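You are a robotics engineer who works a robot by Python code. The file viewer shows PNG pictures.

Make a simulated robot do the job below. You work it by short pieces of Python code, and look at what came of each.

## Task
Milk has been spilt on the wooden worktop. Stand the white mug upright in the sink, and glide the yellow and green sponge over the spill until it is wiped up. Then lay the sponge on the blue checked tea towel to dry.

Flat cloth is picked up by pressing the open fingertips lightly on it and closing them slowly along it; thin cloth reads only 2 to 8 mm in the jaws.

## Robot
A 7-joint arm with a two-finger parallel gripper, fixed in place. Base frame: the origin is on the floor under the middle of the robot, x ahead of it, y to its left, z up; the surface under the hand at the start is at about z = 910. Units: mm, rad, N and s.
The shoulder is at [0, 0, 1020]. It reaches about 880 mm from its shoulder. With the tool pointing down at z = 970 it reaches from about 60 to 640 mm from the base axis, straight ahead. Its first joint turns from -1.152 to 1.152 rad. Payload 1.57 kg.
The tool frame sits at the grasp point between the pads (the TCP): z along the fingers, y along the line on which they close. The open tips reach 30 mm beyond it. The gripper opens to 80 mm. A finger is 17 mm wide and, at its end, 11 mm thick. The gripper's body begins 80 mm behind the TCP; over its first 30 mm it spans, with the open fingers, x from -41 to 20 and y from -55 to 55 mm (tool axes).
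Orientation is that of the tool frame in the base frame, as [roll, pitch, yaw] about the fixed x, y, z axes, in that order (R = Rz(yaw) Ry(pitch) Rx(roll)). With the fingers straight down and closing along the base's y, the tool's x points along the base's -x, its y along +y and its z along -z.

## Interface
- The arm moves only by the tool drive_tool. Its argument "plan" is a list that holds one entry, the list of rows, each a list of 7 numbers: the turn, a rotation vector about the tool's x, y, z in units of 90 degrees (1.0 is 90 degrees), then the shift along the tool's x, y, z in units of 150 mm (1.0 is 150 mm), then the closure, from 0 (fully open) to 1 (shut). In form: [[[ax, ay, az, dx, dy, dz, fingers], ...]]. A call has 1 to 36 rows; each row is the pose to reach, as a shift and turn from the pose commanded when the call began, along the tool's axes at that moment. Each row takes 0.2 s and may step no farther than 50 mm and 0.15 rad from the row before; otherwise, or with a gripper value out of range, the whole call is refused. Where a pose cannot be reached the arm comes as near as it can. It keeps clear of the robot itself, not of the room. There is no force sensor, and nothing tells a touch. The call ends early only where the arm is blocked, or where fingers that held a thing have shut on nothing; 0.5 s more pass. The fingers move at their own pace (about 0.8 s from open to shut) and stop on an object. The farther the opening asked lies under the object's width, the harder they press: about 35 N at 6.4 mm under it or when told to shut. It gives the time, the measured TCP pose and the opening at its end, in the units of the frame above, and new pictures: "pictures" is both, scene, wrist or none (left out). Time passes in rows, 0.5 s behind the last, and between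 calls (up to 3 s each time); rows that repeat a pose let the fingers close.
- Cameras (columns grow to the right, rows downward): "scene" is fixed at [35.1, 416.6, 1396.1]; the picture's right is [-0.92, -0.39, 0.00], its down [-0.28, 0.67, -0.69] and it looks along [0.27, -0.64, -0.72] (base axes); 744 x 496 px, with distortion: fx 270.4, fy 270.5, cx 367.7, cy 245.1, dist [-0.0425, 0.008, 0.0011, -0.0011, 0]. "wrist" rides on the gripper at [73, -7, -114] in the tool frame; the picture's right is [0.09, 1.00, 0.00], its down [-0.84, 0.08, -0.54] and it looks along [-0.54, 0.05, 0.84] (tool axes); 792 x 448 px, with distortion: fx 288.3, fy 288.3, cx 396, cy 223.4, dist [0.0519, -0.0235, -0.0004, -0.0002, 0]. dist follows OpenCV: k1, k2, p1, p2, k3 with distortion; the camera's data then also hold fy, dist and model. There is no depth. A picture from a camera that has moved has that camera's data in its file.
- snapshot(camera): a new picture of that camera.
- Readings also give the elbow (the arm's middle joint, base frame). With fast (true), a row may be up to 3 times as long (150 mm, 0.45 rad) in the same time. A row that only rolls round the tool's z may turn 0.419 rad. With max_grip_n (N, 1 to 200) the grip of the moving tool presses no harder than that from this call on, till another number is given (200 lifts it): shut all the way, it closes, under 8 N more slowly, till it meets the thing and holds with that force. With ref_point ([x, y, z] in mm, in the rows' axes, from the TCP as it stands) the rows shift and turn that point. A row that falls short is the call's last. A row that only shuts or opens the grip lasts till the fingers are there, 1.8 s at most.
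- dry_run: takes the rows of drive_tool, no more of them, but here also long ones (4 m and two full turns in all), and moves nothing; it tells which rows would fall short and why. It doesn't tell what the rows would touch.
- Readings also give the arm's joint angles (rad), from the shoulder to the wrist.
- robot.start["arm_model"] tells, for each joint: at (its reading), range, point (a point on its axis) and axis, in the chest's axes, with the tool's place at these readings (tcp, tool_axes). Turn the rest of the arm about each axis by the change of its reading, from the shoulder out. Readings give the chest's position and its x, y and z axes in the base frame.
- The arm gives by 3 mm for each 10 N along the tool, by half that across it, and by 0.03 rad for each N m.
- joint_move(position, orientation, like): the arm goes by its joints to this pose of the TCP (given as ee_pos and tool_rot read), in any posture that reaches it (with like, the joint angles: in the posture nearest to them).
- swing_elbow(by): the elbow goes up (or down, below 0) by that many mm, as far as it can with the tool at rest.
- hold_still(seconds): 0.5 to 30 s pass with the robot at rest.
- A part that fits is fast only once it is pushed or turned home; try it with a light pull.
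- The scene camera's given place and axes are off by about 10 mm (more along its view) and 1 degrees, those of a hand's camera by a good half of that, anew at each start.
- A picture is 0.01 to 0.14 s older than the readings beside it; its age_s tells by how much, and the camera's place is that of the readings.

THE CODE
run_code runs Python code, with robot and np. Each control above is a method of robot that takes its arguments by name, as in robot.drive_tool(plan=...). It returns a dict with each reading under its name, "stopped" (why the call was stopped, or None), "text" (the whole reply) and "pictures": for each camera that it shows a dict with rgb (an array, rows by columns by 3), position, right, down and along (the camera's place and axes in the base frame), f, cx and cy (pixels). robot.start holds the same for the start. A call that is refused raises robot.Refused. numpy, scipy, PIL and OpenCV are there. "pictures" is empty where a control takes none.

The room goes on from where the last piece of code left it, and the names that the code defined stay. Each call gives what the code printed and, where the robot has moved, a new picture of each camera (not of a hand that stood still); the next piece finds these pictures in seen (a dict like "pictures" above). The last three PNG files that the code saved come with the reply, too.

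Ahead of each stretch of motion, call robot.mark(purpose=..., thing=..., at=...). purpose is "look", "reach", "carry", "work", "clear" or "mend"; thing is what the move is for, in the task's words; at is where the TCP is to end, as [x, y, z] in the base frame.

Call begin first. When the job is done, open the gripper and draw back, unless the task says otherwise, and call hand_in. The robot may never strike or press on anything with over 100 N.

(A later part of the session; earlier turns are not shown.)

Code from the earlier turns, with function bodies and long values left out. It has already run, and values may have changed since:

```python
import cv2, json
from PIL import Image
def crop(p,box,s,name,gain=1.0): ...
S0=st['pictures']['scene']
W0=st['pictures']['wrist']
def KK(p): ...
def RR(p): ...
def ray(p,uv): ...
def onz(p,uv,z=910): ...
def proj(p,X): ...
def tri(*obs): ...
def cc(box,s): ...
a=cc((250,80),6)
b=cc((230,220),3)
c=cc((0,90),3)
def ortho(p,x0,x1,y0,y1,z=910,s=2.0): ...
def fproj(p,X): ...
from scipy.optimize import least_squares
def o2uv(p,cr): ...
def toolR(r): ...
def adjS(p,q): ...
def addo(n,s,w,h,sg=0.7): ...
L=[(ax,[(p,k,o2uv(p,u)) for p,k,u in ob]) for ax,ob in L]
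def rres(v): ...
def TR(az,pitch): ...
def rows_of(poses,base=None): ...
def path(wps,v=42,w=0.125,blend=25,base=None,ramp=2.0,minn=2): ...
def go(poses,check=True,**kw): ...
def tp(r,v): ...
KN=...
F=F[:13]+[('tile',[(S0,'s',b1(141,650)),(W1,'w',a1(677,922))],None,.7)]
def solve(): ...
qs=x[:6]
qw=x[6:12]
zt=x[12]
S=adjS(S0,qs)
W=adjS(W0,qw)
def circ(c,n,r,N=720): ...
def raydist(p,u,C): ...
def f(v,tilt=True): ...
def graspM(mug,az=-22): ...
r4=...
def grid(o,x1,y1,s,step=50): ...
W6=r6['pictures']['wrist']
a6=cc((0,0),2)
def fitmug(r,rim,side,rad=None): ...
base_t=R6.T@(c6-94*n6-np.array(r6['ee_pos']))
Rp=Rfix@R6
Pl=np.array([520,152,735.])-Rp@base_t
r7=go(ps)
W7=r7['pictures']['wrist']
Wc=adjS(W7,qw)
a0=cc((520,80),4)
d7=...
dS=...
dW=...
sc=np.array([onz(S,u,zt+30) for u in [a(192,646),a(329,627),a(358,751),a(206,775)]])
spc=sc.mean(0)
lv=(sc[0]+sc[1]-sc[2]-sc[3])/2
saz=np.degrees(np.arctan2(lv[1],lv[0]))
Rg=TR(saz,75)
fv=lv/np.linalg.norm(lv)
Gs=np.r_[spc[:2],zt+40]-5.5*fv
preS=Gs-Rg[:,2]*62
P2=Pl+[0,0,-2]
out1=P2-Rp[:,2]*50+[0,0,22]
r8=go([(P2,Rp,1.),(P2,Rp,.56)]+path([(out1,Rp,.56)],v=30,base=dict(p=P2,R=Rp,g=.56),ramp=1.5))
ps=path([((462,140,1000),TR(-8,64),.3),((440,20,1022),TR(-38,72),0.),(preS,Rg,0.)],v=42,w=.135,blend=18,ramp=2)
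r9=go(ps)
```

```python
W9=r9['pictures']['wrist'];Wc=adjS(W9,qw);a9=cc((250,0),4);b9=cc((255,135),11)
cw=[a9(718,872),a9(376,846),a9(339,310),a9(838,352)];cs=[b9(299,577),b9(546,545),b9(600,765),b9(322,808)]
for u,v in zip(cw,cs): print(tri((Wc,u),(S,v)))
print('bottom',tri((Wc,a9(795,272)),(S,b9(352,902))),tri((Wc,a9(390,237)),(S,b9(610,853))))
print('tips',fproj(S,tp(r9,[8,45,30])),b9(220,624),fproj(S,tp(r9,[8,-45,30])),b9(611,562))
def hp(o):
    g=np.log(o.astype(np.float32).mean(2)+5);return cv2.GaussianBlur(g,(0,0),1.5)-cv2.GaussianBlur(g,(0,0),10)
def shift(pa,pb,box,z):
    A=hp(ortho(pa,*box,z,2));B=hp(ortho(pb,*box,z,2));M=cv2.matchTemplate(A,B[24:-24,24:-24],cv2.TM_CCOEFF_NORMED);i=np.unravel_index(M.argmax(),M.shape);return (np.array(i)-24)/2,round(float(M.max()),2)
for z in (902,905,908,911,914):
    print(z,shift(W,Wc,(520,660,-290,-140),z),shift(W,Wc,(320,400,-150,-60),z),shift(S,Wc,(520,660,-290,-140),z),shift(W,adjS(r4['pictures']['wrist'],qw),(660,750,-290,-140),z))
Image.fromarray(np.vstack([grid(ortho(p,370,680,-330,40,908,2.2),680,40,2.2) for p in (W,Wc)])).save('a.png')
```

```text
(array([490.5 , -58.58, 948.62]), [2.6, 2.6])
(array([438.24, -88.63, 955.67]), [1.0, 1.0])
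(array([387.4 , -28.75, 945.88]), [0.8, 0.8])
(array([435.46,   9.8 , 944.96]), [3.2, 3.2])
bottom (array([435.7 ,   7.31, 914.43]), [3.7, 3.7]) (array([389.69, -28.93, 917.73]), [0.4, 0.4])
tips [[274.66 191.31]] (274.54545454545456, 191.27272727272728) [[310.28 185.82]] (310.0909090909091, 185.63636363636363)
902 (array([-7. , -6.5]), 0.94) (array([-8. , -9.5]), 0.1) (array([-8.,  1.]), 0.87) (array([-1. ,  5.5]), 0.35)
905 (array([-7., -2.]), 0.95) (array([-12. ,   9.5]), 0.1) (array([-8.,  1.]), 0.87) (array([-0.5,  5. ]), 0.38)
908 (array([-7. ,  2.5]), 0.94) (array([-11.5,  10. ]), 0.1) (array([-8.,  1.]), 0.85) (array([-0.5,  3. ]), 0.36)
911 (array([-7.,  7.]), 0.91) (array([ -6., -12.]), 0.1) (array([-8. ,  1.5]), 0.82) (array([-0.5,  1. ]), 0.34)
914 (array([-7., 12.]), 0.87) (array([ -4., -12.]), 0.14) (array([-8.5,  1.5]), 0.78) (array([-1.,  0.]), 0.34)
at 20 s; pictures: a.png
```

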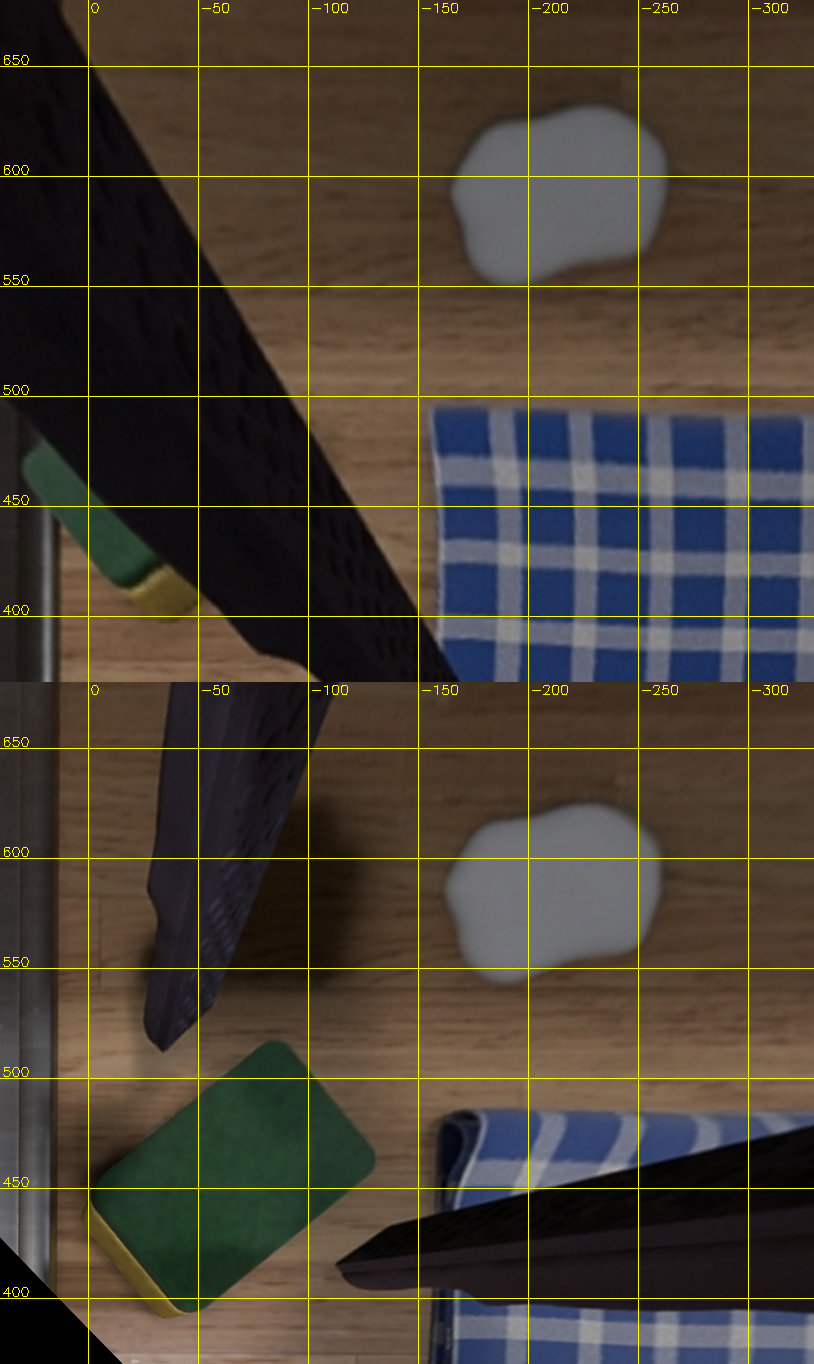

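```python
W4=r4['pictures']['wrist']
def spillc(p,qq):
    o=ortho(adjS(p,qq),520,660,-290,-140,908,2).astype(float);mk=(o[...,2]/(o[...,0]+1)>.8);i=np.argwhere(mk).mean(0)
    return fproj(adjS(p,qq),np.array([660-i[0]/2,-140-i[1]/2,908]))[0]
F=F[:14]
F[4]=('spill',[(S0,'s',spillc(S0,qs)),(W0,'w',spillc(W0,qw)),(W9,'w',spillc(W9,qw))],1,.4)
F[7]=('plugtop',F[7][1][:2]+[(W6,'w',a6(1130,455))],None,1.5)
F+=[('wcorner',[(W0,'w',b(66,428)),(W9,'w',(345.5,371.5))],0,.7),
    ('hl',[(S0,'s',c(349,887)),(W6,'w',a6(1263,132)),(W7,'w',a6(1284,470))],None,2)]
KN=KN[:8]+[(S0,'s',b9(220,624),tp(r9,[8,45,30]),.5),(S0,'s',b9(611,562),tp(r9,[8,-45,30]),.5)]
L[1]=(L[1][0],L[1][1][:9]+[(W9,'w',(500,319)),(W9,'w',(700,250)),(W6,'w',a6(5,297)),(W6,'w',a6(380,350)),(W6,'w',a6(1215,469)),(W4,'w',(415,163)),(W4,'w',(607,144.5))])
L[3]=(L[3][0],L[3][1][:4]+[(W9,'w',a9(692,2)),(W9,'w',a9(1198,660))])
x=solve();qs2=x[:6];qw2=x[6:12];zt2=x[12]
for q,z in((qw,zt),(qw2,zt2)):
  Wc=adjS(W9,q)
  for h in (30,34):
    sc=np.array([onz(Wc,u,z+h) for u in cw]);lv=(sc[0]+sc[1]-sc[2]-sc[3])/2
    print(h,sc.mean(0),np.degrees(np.arctan2(lv[1],lv[0])),np.linalg.norm(lv),np.linalg.norm(sc[0]-sc[1]),np.linalg.norm(sc[2]-sc[3]),'near edge top/bottom',onz(Wc,a9(600,336),z+h)@fv,onz(Wc,a9(600,254),z)@fv)
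```

```text
cost 41.321487668175024 scene [-6.52  9.07  2.53] [-0.81  0.62 -0.89] wrist [ 1.15  0.72 12.37] [ 0.14 -0.04  0.28] zt 908.1626745655674 0.8459039957176145 yaw -0.003973892280094307 lines [ 131.93  754.91 -514.72   17.72] rim [ 665.2  -407.69 1002.22   38.65] [1.63 1.18 1.11 0.35]
knot1 [210.89 -11.75 908.31] [0.99 1.42 0.95]
pl1 [ 250.88 -126.17  908.17] [0.94 1.12 0.96]
pl2 [ 714.93 -164.13  908.13] [2.84 2.04 0.98]
knot2 [ 551.   -342.98  908.15] [1.7  1.42 0.98]
spill [ 588.52 -211.2   908.95] [0.83 1.08 0.89]
tnl [ 152.71 -156.03  910.17] [0.97 1.02 0.96]
drain [478.56 287.62 738.95] [1.97 2.03 2.58]
plugtop [677.35 437.6  935.14] [3.05 2.78 2.14]
plug [679.69 436.95 915.29] [4.6  3.52 3.68]
t1 [ 422.16 -189.1   914.68] [1.86 1.22 2.38]
t2 [ 286.71 -187.76  912.68] [1.16 1.11 2.34]
t3 [ 282.65 -358.11  910.65] [1.33 1.37 3.31]
t4 [ 181.36 -357.61  911.07] [0.93 1.23 3.23]
tile [ 753.74 -407.43  999.61] [5.5  2.54 2.56]
wcorner [ 752.64 -516.33  908.09] [1.92 2.03 0.94]
hl [606.16 485.07 741.84] [2.83 3.75 2.93]
30 [442.12 -50.06 936.87] -50.630739173734554 95.29876231414673 64.28720764568811 62.63695890611066 near edge top/bottom 271.2723039307621 272.2678955833597
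34 [440.26 -47.86 940.87] -50.63073917373457 92.76759437720197 62.579717277533376 60.97329971263409 near edge top/bottom 269.6523084384791 272.2678955833597
30 [442.03 -48.44 938.16] -50.41906723347957 95.75157932776624 64.72494789599723 63.260858723197344 near edge top/bottom 269.7372609617277 270.48979250270673
34 [440.18 -46.28 942.16] -50.419067233479595 93.23832333174612 63.02606872832448 61.60040848712113 near edge top/bottom 268.14075051392365 270.48979250270673
at 20 s; pictures: none, as the robot has not moved
```

```python
qs,qw,zt=qs2,qw2,zt2;S=adjS(S0,qs);W=adjS(W0,qw)
saz=-50.5;Rg=TR(saz,75);fv=np.array([np.cos(np.radians(saz)),np.sin(np.radians(saz)),0])
spc=np.array([442,-49,zt]);Gs=spc+[0,0,41]-5.5*fv-np.array([0,1.5,1.0])
robot.mark(purpose='reach',thing='yellow and green sponge',at=list(map(float,Gs)))
r10=go(path([(Gs,Rg,0.)],v=26))
def green(p,z):
    im=p['rgb'].astype(float);mk=((im[...,1]>1.25*im[...,0]+2)&(im[...,1]>1.1*im[...,2])).astype(np.uint8)
    mk=cv2.morphologyEx(mk,cv2.MORPH_OPEN,np.ones((5,5)));cn=max(cv2.findContours(mk,0,1)[0],key=cv2.contourArea)
    C=adjS(p,qw);P=np.array([onz(C,tuple(map(float,u)),z)[:2] for u in cn[::3,0]],np.float32);return cv2.minAreaRect(P)
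rc=green(r10['pictures']['wrist'],zt+30);print(rc)
if np.linalg.norm(np.array(rc[0])-spc[:2])<6:
    r11=go([(Gs,Rg,1.)],max_grip_n=20)
```

```text
5 rows time: 21.1
ee_pos: [438.6, -43.8, 948.4]
tool_rot: [-3.142, 0.259, 2.256]
gripper_width: 77.7
joint angles: [0.002, 0.077, 0.658, 1.518, -0.297, 0.744, 1.089]
elbow: [159.9, -0.8, 1322.0]
joints allow a turn about the tool's z of: [1.92, -4.014]
chest position: [0.0, 0.7, 1021.0]
chest axes: [[1.0, 0.0, 0.0], [0.0, 1.0, 0.0], [0.0, 0.0, 1.0]]
err [0.1  2.46 0.24] [ 0.14  0.08 -0.23]
((443.5499267578125, -49.05290985107422), (65.19976043701172, 97.14228820800781), 38.939613342285156)
1 rows time: 24.3
ee_pos: [440.6, -44.0, 948.8]
tool_rot: [3.14, 0.259, 2.256]
gripper_width: 30.2
joint angles: [0.002, 0.077, 0.656, 1.517, -0.297, 0.744, 1.087]
elbow: [159.9, -0.8, 1322.0]
joints allow a turn about the tool's z of: [1.92, -4.014]
chest position: [0.0, 0.7, 1021.0]
chest axes: [[1.0, 0.0, 0.0], [0.0, 1.0, 0.0], [0.0, 0.0, 1.0]]
err [2.1  2.26 0.64] [ 0.18  0.03 -0.22]
at 24 s; pictures: scene, wrist
```

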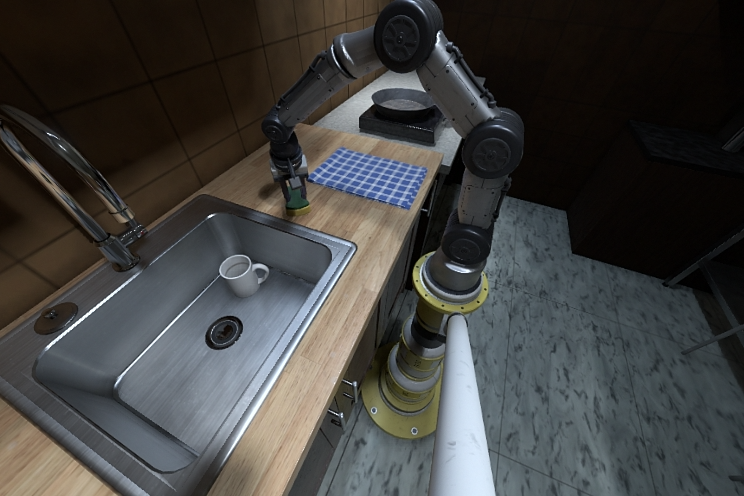

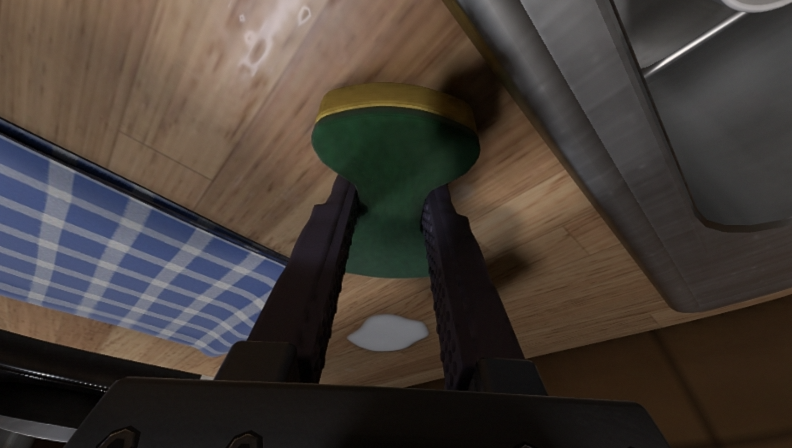

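```python
Rw=TR(-4,75);fw=np.array([np.cos(np.radians(-4)),np.sin(np.radians(-4)),0]);gw=1-41/80
zw=Gs[2]-3
def WP(x,y,dz=0): return np.array([x,y,zw+dz])-5.5*fw
A=WP(580,-112)
ps=path([(Gs+[4,-2,32],Rg,gw),(A+[-10,8,32],Rw,gw),(A+[0,0,3],Rw,gw)],v=34,w=.135,blend=10,ramp=1.6)+[(A,Rw,gw)]
ps2=path([(WP(582,-180),Rw,gw),(WP(590,-300),Rw,gw)],v=22,base=dict(p=A,R=Rw,g=gw),ramp=1.5)
print(robot.dry_run(plan=[rows_of(ps+ps2)])['text'])
robot.mark(purpose='carry',thing='yellow and green sponge',at=list(map(float,A)))
r12=go(ps)
if r12 and not r12['stopped'] and r12['gripper_width']>41.5:
    robot.mark(purpose='work',thing='spill',at=list(map(float,ps2[-1][0])))
    r13=go(ps2,check=False)
    crop(r13['pictures']['scene'],(245,115,345,215),10,'a.png',1.3)
Image.fromarray(r12['pictures']['wrist']['rgb']).save('b.png')
```

```text
every row is in reach
11 rows time: 26.9
ee_pos: [573.2, -108.5, 947.4]
tool_rot: [3.141, 0.268, 3.073]
gripper_width: 42.6
joint angles: [0.201, 0.496, 0.45, 1.096, 0.045, 0.834, -0.157]
elbow: [246.7, -52.2, 1270.3]
joints allow a turn about the tool's z of: [3.142, -2.793]
chest position: [0.0, 0.7, 1021.0]
chest axes: [[1.0, 0.0, 0.0], [0.0, 1.0, 0.0], [0.0, 0.0, 1.0]]
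err [-1.31  3.12  2.24] [ 0.01 -0.36  0.08]
11 rows time: 29.4
ee_pos: [583.7, -298.0, 947.6]
tool_rot: [3.14, 0.266, 3.071]
gripper_width: 42.6
joint angles: [0.511, 0.838, 0.25, 0.733, 0.127, 1.084, -0.485]
elbow: [273.4, -154.6, 1204.1]
joints allow a turn about the tool's z of: [3.491, -2.443]
chest position: [0.0, 0.8, 1021.0]
chest axes: [[1.0, 0.0, 0.0], [0.0, 1.0, 0.0], [0.0, 0.0, 1.0]]
err [-0.81  1.62  2.44] [ 0.07 -0.25 -0.02]
at 29 s; pictures: scene, wrist, a.png, b.png
```

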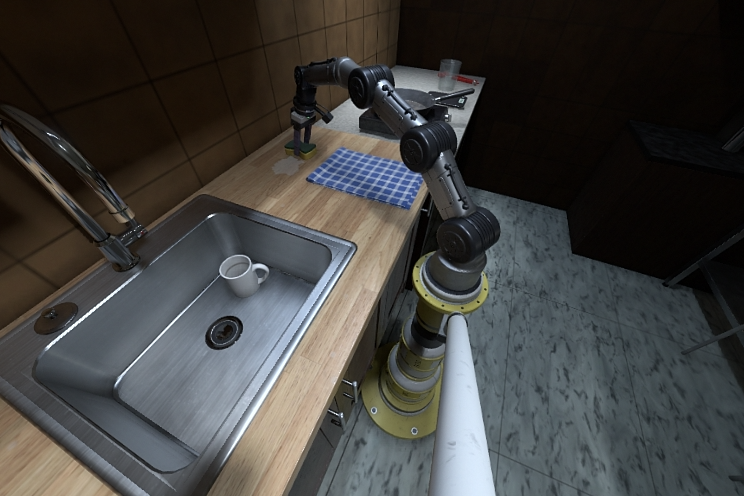

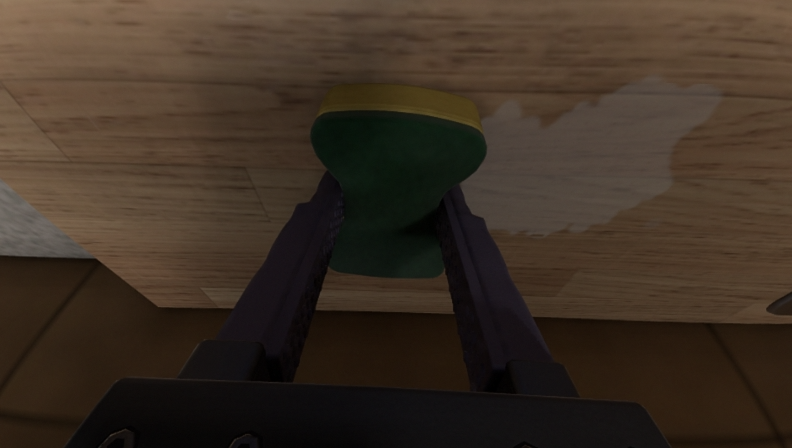

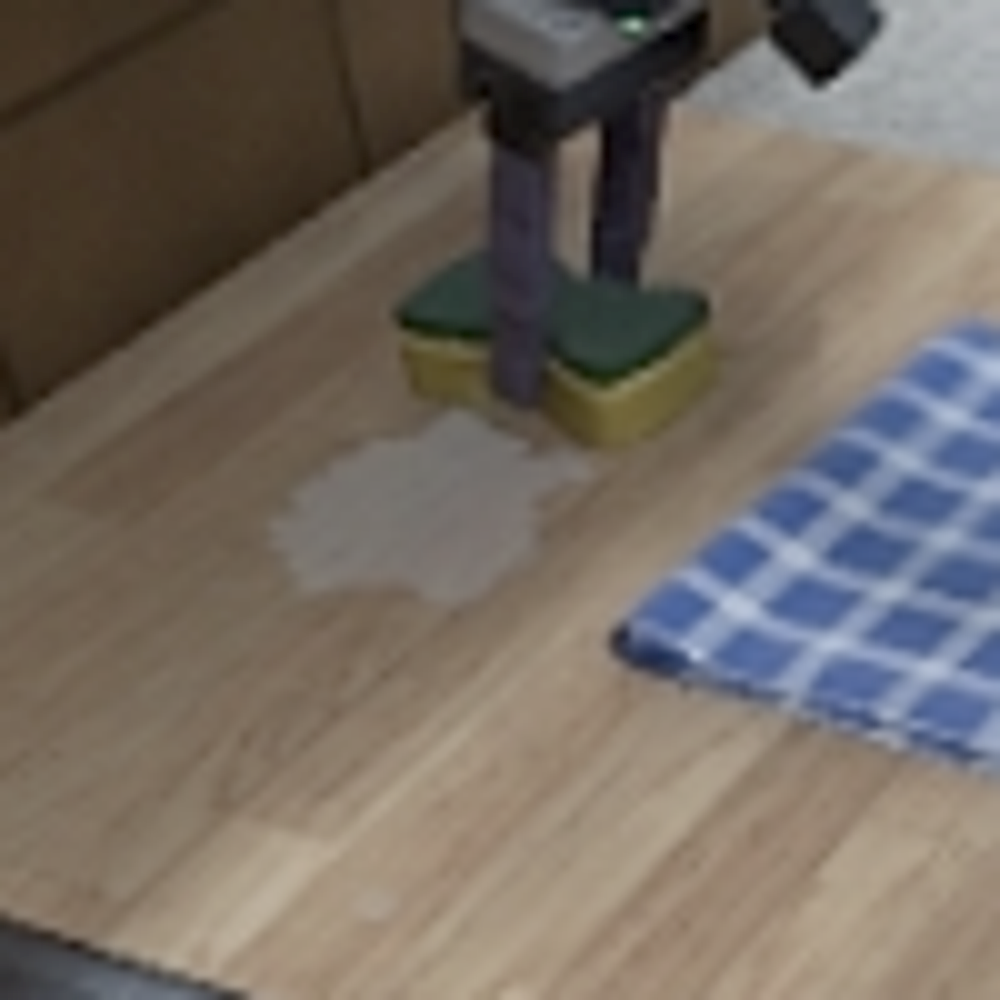

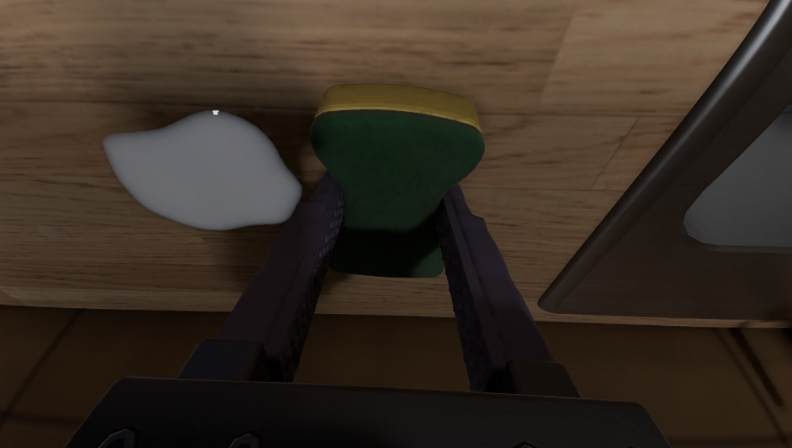

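```python
def bright(o,g=1.3): return (255*(o/255.)**(1/g)).astype(np.uint8)
ims=[grid(bright(ortho(p,480,680,-360,-60,zt,2.4)),680,-60,2.4) for p in (W,adjS(r12['pictures']['wrist'],qw),adjS(seen['wrist'],qw),adjS(seen['scene'],qs))]
Image.fromarray(np.vstack([np.hstack(ims[:2]),np.hstack(ims[2:])])).save('a.png')
print(onz(S,(282,205),zt))
ims=[bright(ortho(p,380,560,-130,40,zt,3)) for p in (S,adjS(W9,qw),adjS(r11['pictures']['wrist'],qw),adjS(r11['pictures']['scene'],qs),adjS(r12['pictures']['scene'],qs),adjS(seen['scene'],qs))]
Image.fromarray(np.vstack([np.hstack(ims[:3]),np.hstack(ims[3:])])).save('b.png')
```

```text
[482.77 -31.07 908.16]
at 29 s; pictures: a.png, b.png
```

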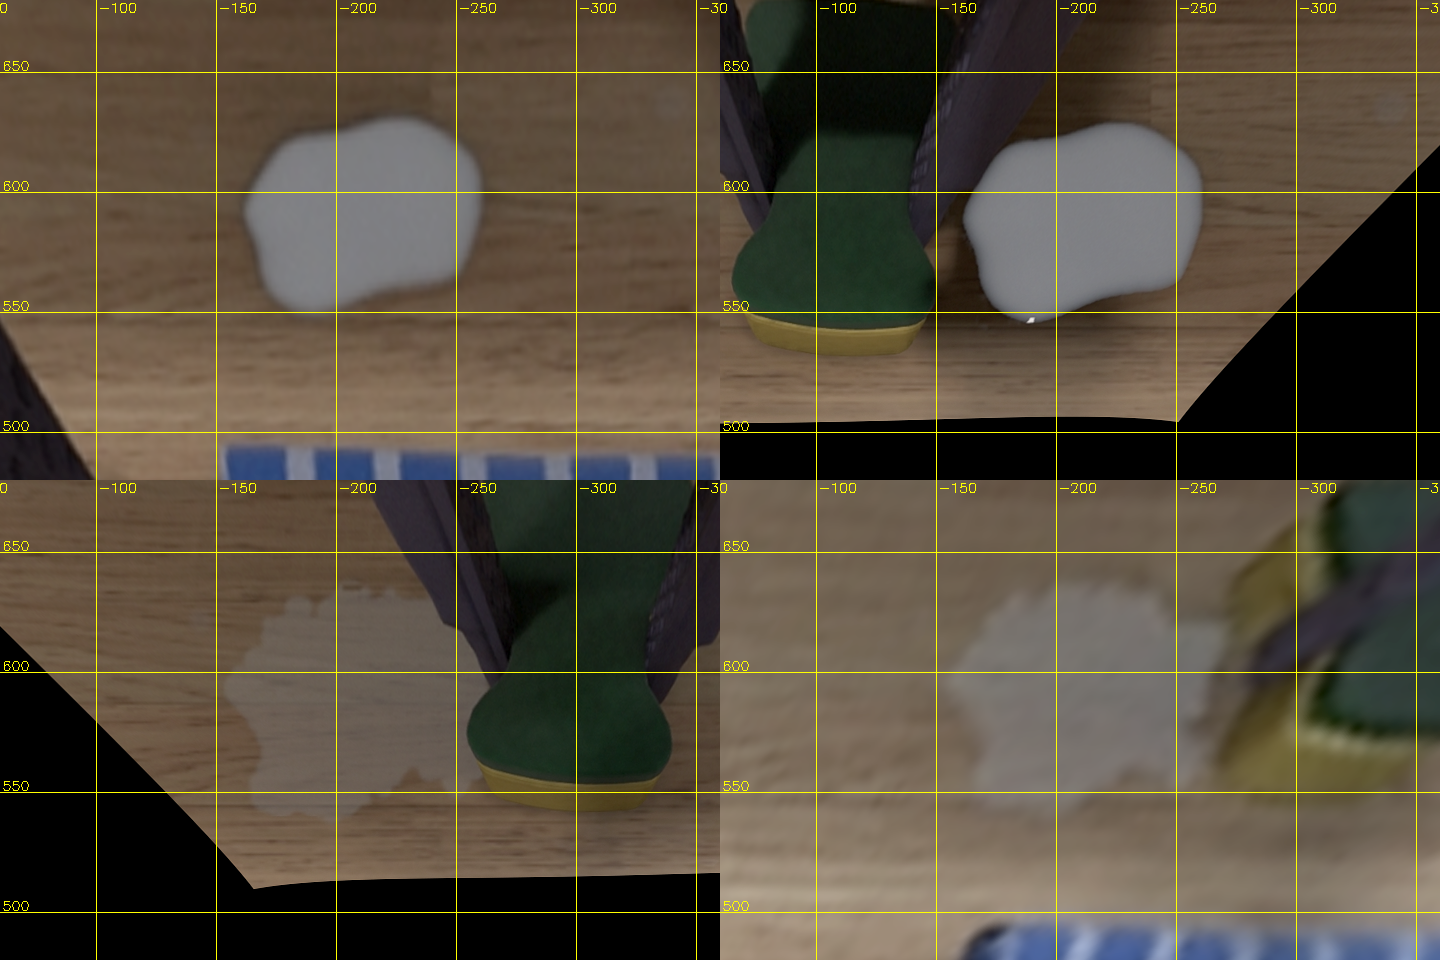

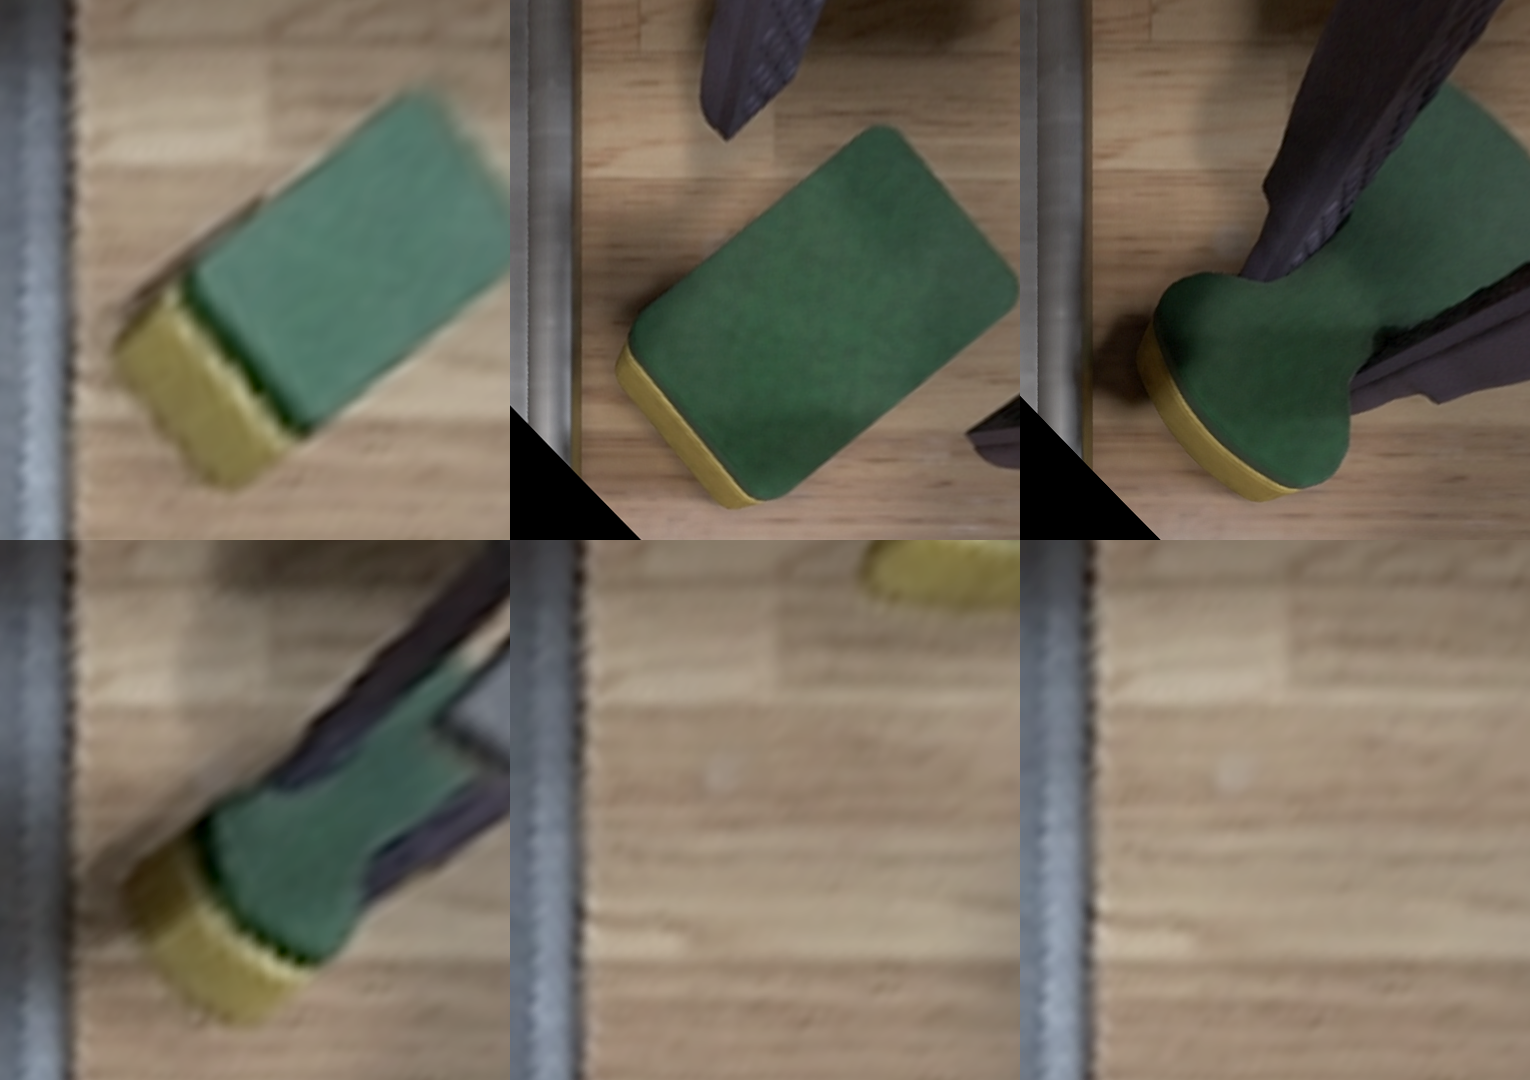

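```python
dz=-1.5
ps=path([(WP(598,-285,dz),Rw,gw),(WP(598,-125,dz),Rw,gw),(WP(588,-110,dz),Rw,gw),(WP(576,-125,dz),Rw,gw),(WP(578,-240,dz),Rw,gw),(WP(584,-320,dz),Rw,gw)],v=24,blend=8,ramp=1.5)
robot.mark(purpose='work',thing='spill',at=list(map(float,ps[-1][0])))
r14=go(ps)
def show(r):
    ims=[grid(bright(ortho(p,480,700,-380,-60,zt,2.4)),700,-60,2.4,100) for p in (adjS(r['pictures']['wrist'],qw),adjS(r['pictures']['scene'],qs))]
    Image.fromarray(np.hstack(ims)).save('a.png')
    crop(r['pictures']['wrist'],(400,30,792,300),3,'b.png',1.4)
show(r14)
```

```text
19 rows time: 33.5
ee_pos: [578.9, -316.7, 946.6]
tool_rot: [3.136, 0.265, 3.07]
gripper_width: 42.6
joint angles: [0.541, 0.873, 0.223, 0.705, 0.138, 1.11, -0.518]
elbow: [275.0, -165.1, 1198.4]
joints allow a turn about the tool's z of: [3.491, -2.443]
chest position: [-0.1, 0.8, 1021.0]
chest axes: [[1.0, 0.0, 0.0001], [0.0, 1.0, -0.0001], [-0.0001, 0.0001, 1.0]]
err [0.39 2.92 2.94] [ 0.3  -0.2  -0.02]
at 34 s; pictures: scene, wrist, a.png, b.png
```

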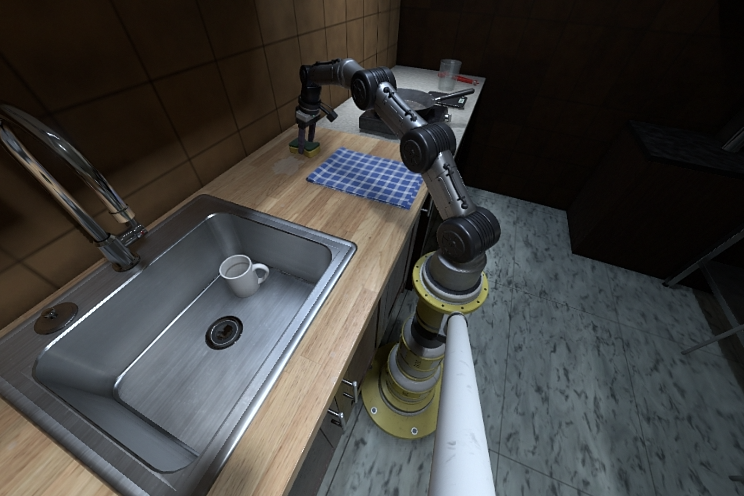

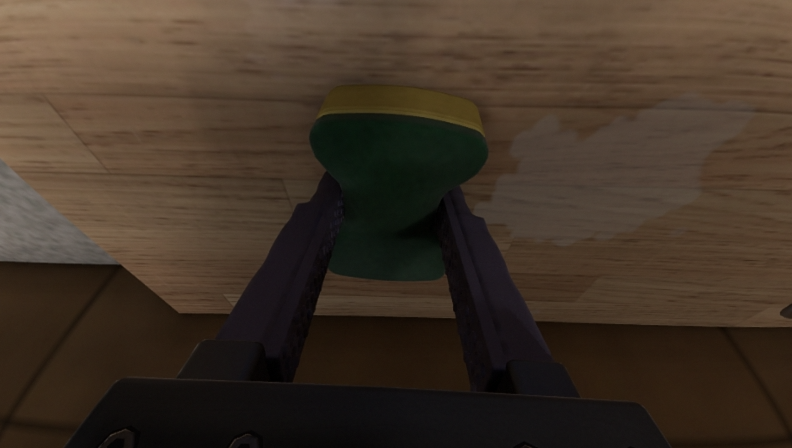

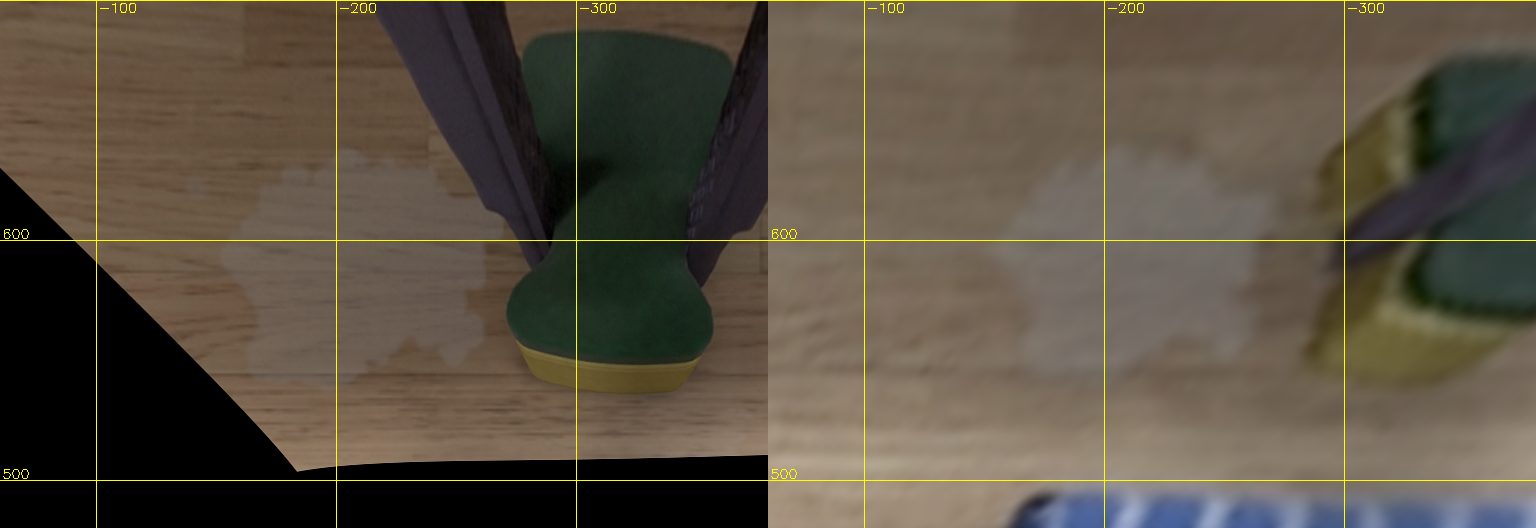

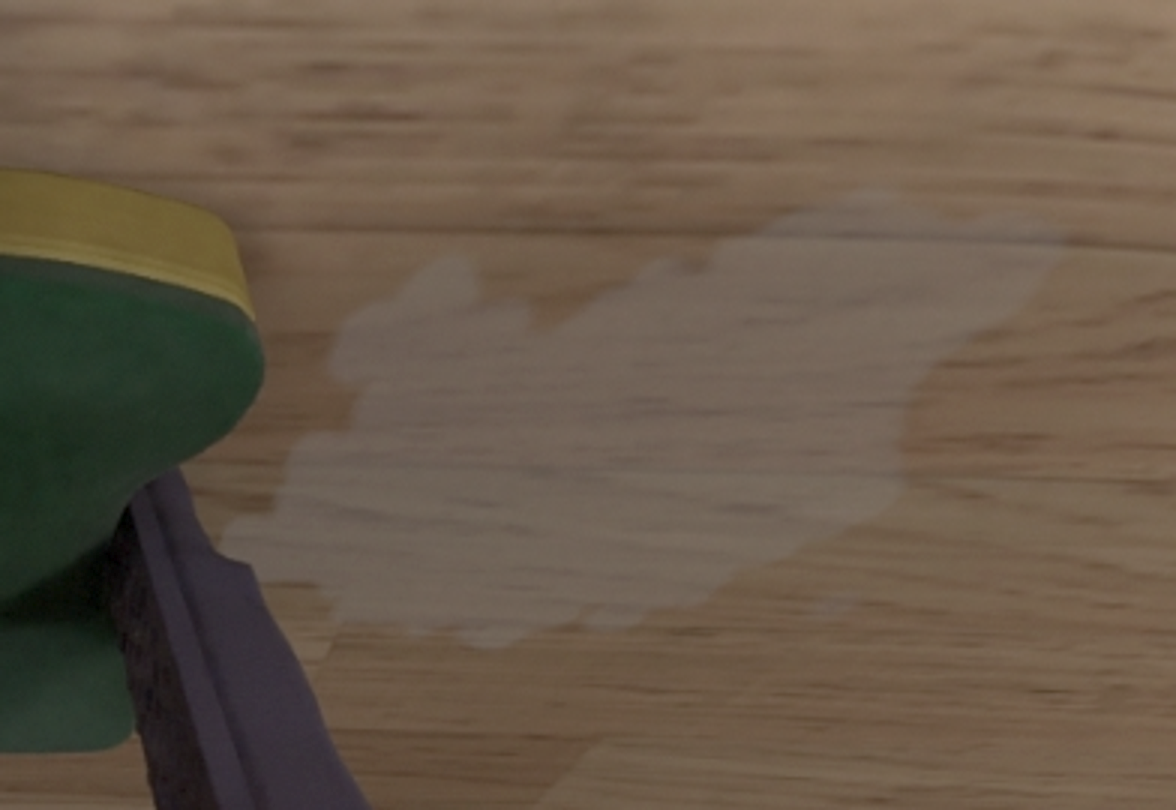

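```python
def filmmap(p,q):
    o=ortho(adjS(p,q),510,670,-300,-110,zt,2.5).astype(np.float32);o=cv2.GaussianBlur(o,(0,0),2);return o[...,2]/(o[...,0]+1)
def film(rs):
    rowsI=[]
    for cam,q in(('wrist',qw),('scene',qs)):
        ims=[]
        for r in rs:
            M=filmmap(r['pictures'][cam],q);inn=M[150:250,170:290].mean();out=M[150:250,20:90].mean();print(cam,r['time'],round(inn,3),round(out,3),round(inn-out,3))
            ims.append(cv2.applyColorMap(np.clip((M-out+.05)/.3*255,0,255).astype(np.uint8),cv2.COLORMAP_VIRIDIS)[...,::-1])
        rowsI.append(np.hstack(ims))
    Image.fromarray(np.vstack(rowsI)).save('c.png')
film([r13,r14,{'time':'later','pictures':seen}])
```

```text
wrist 29.4 0.743 0.555 0.189
wrist 33.5 0.693 0.561 0.132
wrist later 0.691 0.558 0.132
scene 29.4 0.894 0.675 0.219
scene 33.5 0.832 0.678 0.155
scene later 0.83 0.679 0.151
at 34 s; pictures: c.png
```

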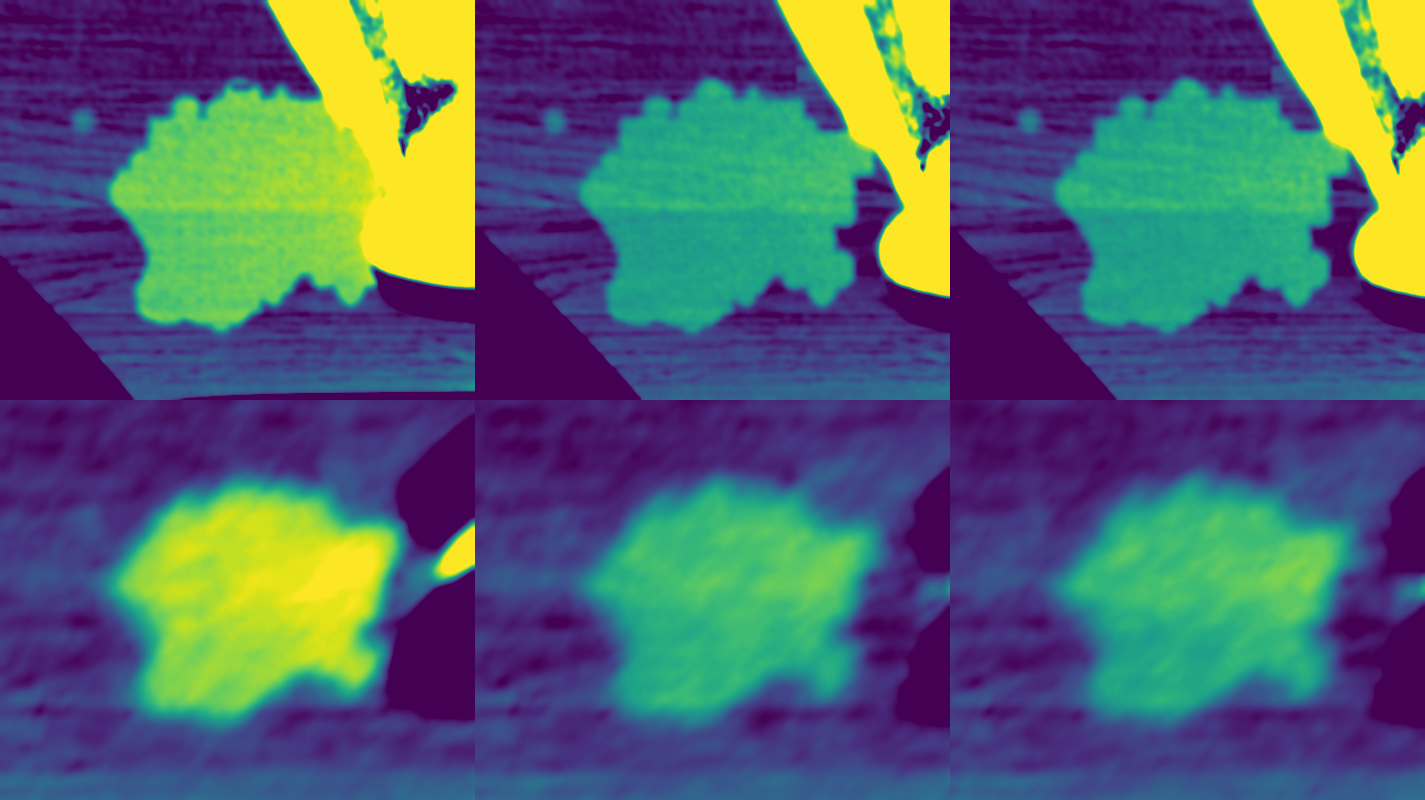

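```python
dz=-3
ps=path([(WP(597,-285,dz),Rw,gw),(WP(597,-130,dz),Rw,gw),(WP(588,-115,dz),Rw,gw),(WP(578,-130,dz),Rw,gw),(WP(579,-240,dz),Rw,gw),(WP(586,-315,dz),Rw,gw)],v=19,blend=8,ramp=1.5)
robot.mark(purpose='work',thing='spill',at=list(map(float,ps[-1][0])))
r15=go(ps);show(r15);film([r13,r14,r15])
```

```text
23 rows time: 38.5
ee_pos: [581.0, -310.6, 945.6]
tool_rot: [3.14, 0.26, 3.073]
gripper_width: 42.6
joint angles: [0.531, 0.867, 0.225, 0.717, 0.133, 1.1, -0.508]
elbow: [275.1, -159.5, 1199.5]
joints allow a turn about the tool's z of: [3.491, -2.443]
chest position: [0.0, 0.8, 1021.0]
chest axes: [[1.0, 0.0, 0.0], [0.0, 1.0, -0.0001], [0.0, 0.0001, 1.0]]
err [0.49 4.02 3.44] [0.1  0.1  0.09]
wrist 29.4 0.743 0.555 0.189
wrist 33.5 0.693 0.561 0.132
wrist 38.5 0.634 0.558 0.075
scene 29.4 0.894 0.675 0.219
scene 33.5 0.832 0.678 0.155
scene 38.5 0.769 0.677 0.092
at 39 s; pictures: scene, wrist, a.png, b.png, c.png
```

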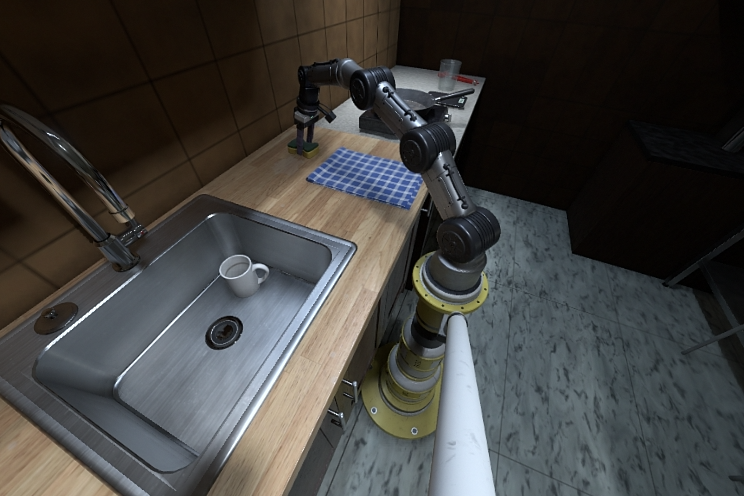

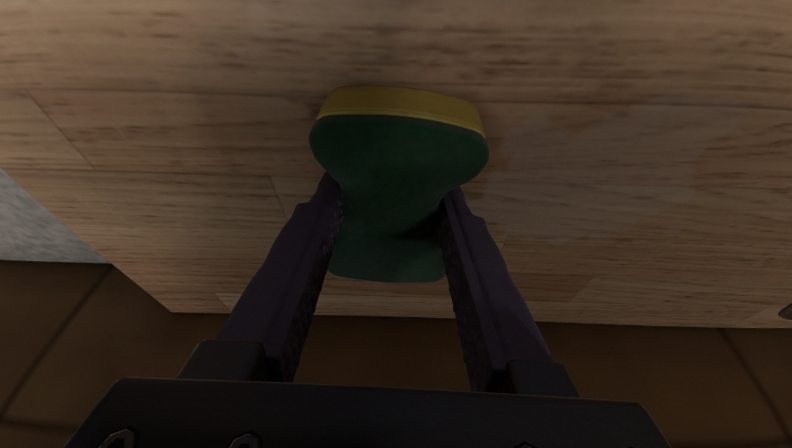

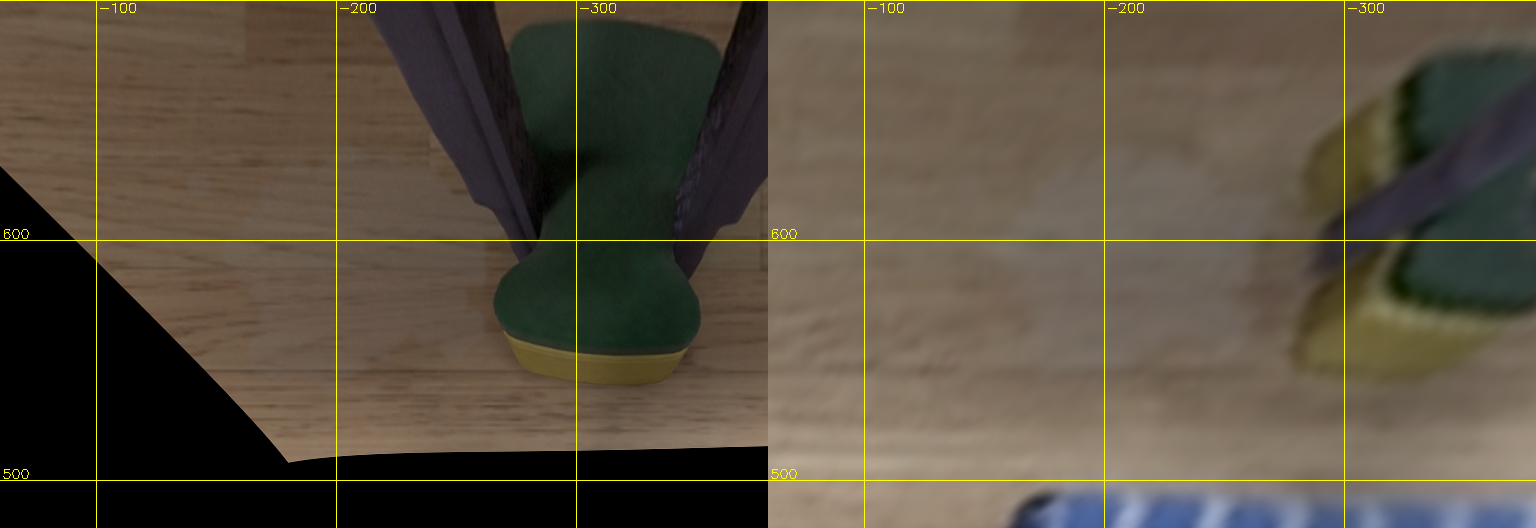

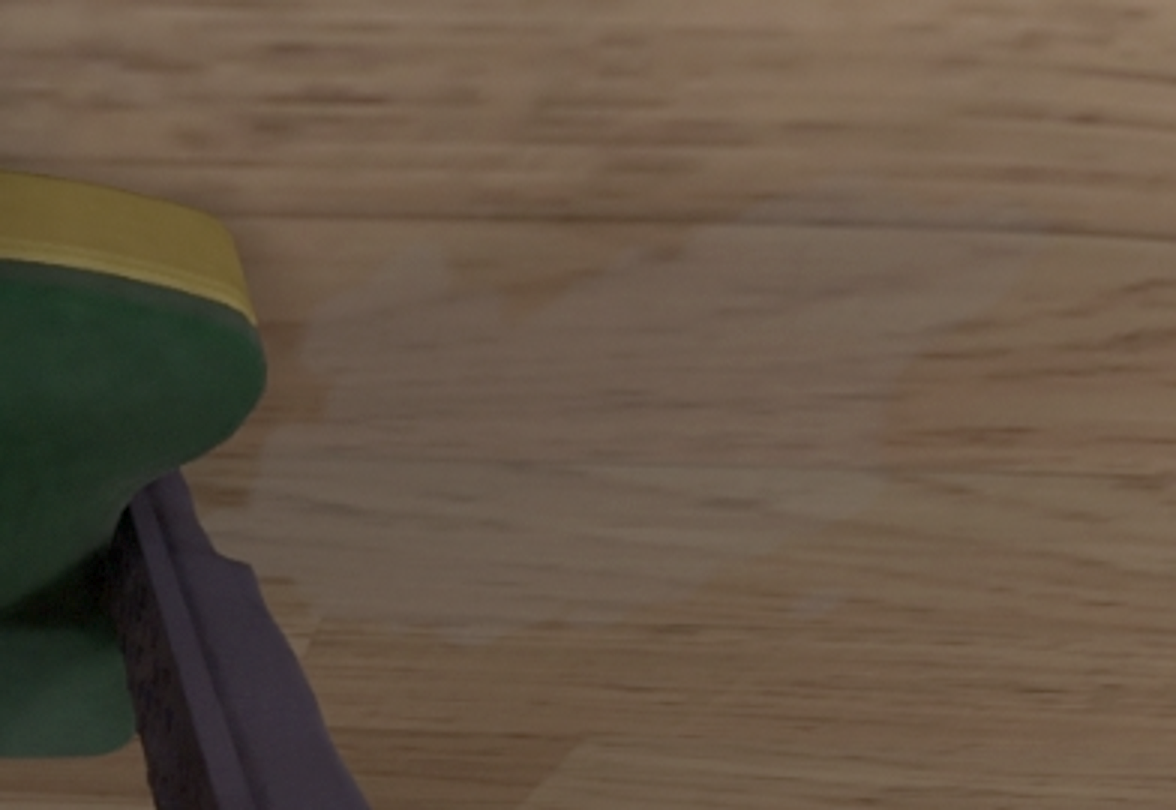

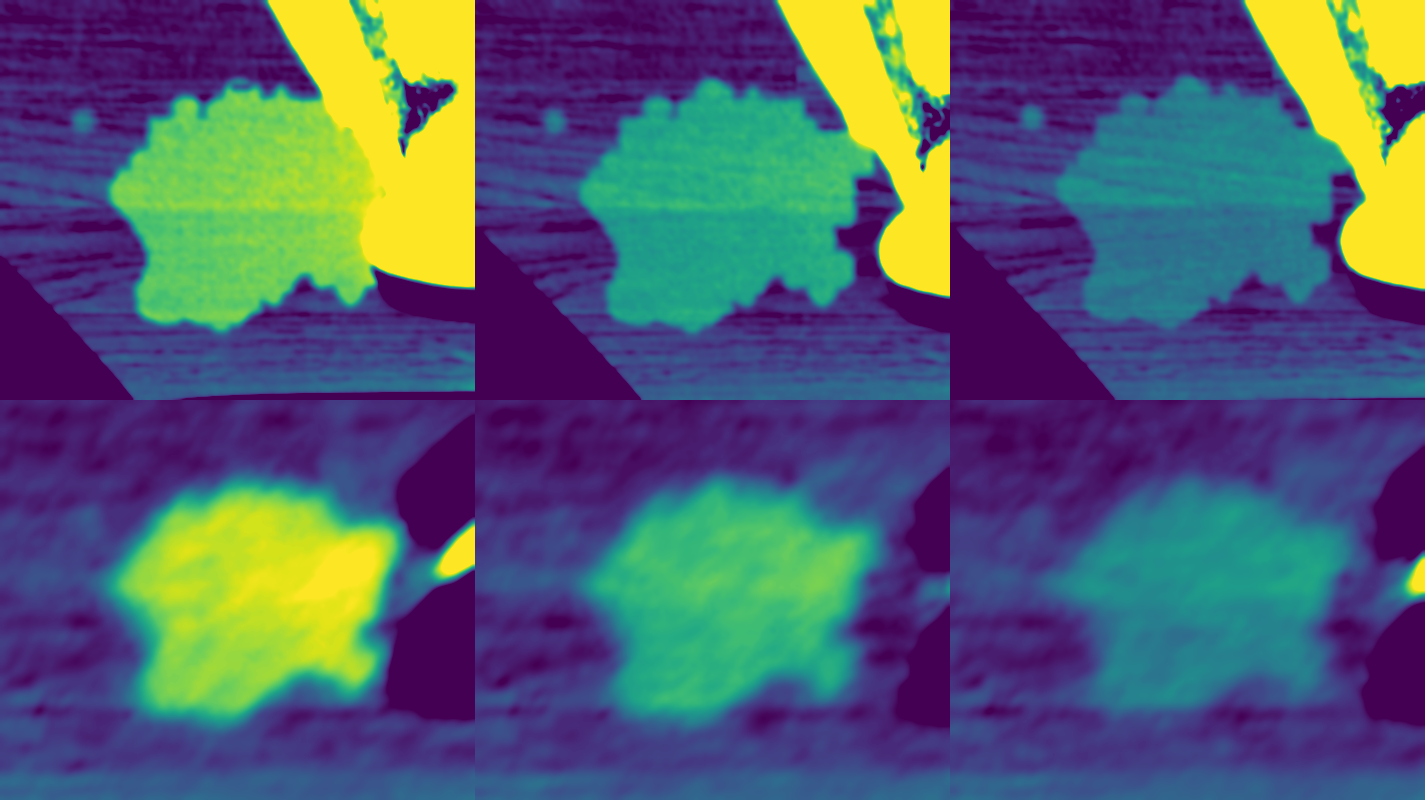

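```python
ps=path([(WP(597,-285,dz),Rw,gw),(WP(597,-130,dz),Rw,gw),(WP(588,-115,dz),Rw,gw),(WP(578,-130,dz),Rw,gw),(WP(579,-240,dz),Rw,gw),(WP(584,-320,dz),Rw,gw)],v=18,blend=8,ramp=1.5)
robot.mark(purpose='work',thing='spill',at=list(map(float,ps[-1][0])))
r16=go(ps);show(r16);film([r14,r15,r16])
```

```text
24 rows time: 43.6
ee_pos: [579.6, -315.9, 944.2]
tool_rot: [3.138, 0.26, 3.073]
gripper_width: 42.6
joint angles: [0.539, 0.88, 0.215, 0.71, 0.136, 1.108, -0.517]
elbow: [270.5, -161.9, 1195.7]
joints allow a turn about the tool's z of: [3.491, -2.443]
chest position: [-0.1, 0.8, 1021.0]
chest axes: [[1.0, 0.0, 0.0001], [0.0, 1.0, -0.0001], [-0.0001, 0.0001, 1.0]]
err [1.09 3.72 2.04] [0.21 0.09 0.12]
wrist 33.5 0.693 0.561 0.132
wrist 38.5 0.634 0.558 0.075
wrist 43.6 0.592 0.555 0.036
scene 33.5 0.832 0.678 0.155
scene 38.5 0.769 0.677 0.092
scene 43.6 0.719 0.676 0.043
at 44 s; pictures: scene, wrist, a.png, b.png, c.png
```

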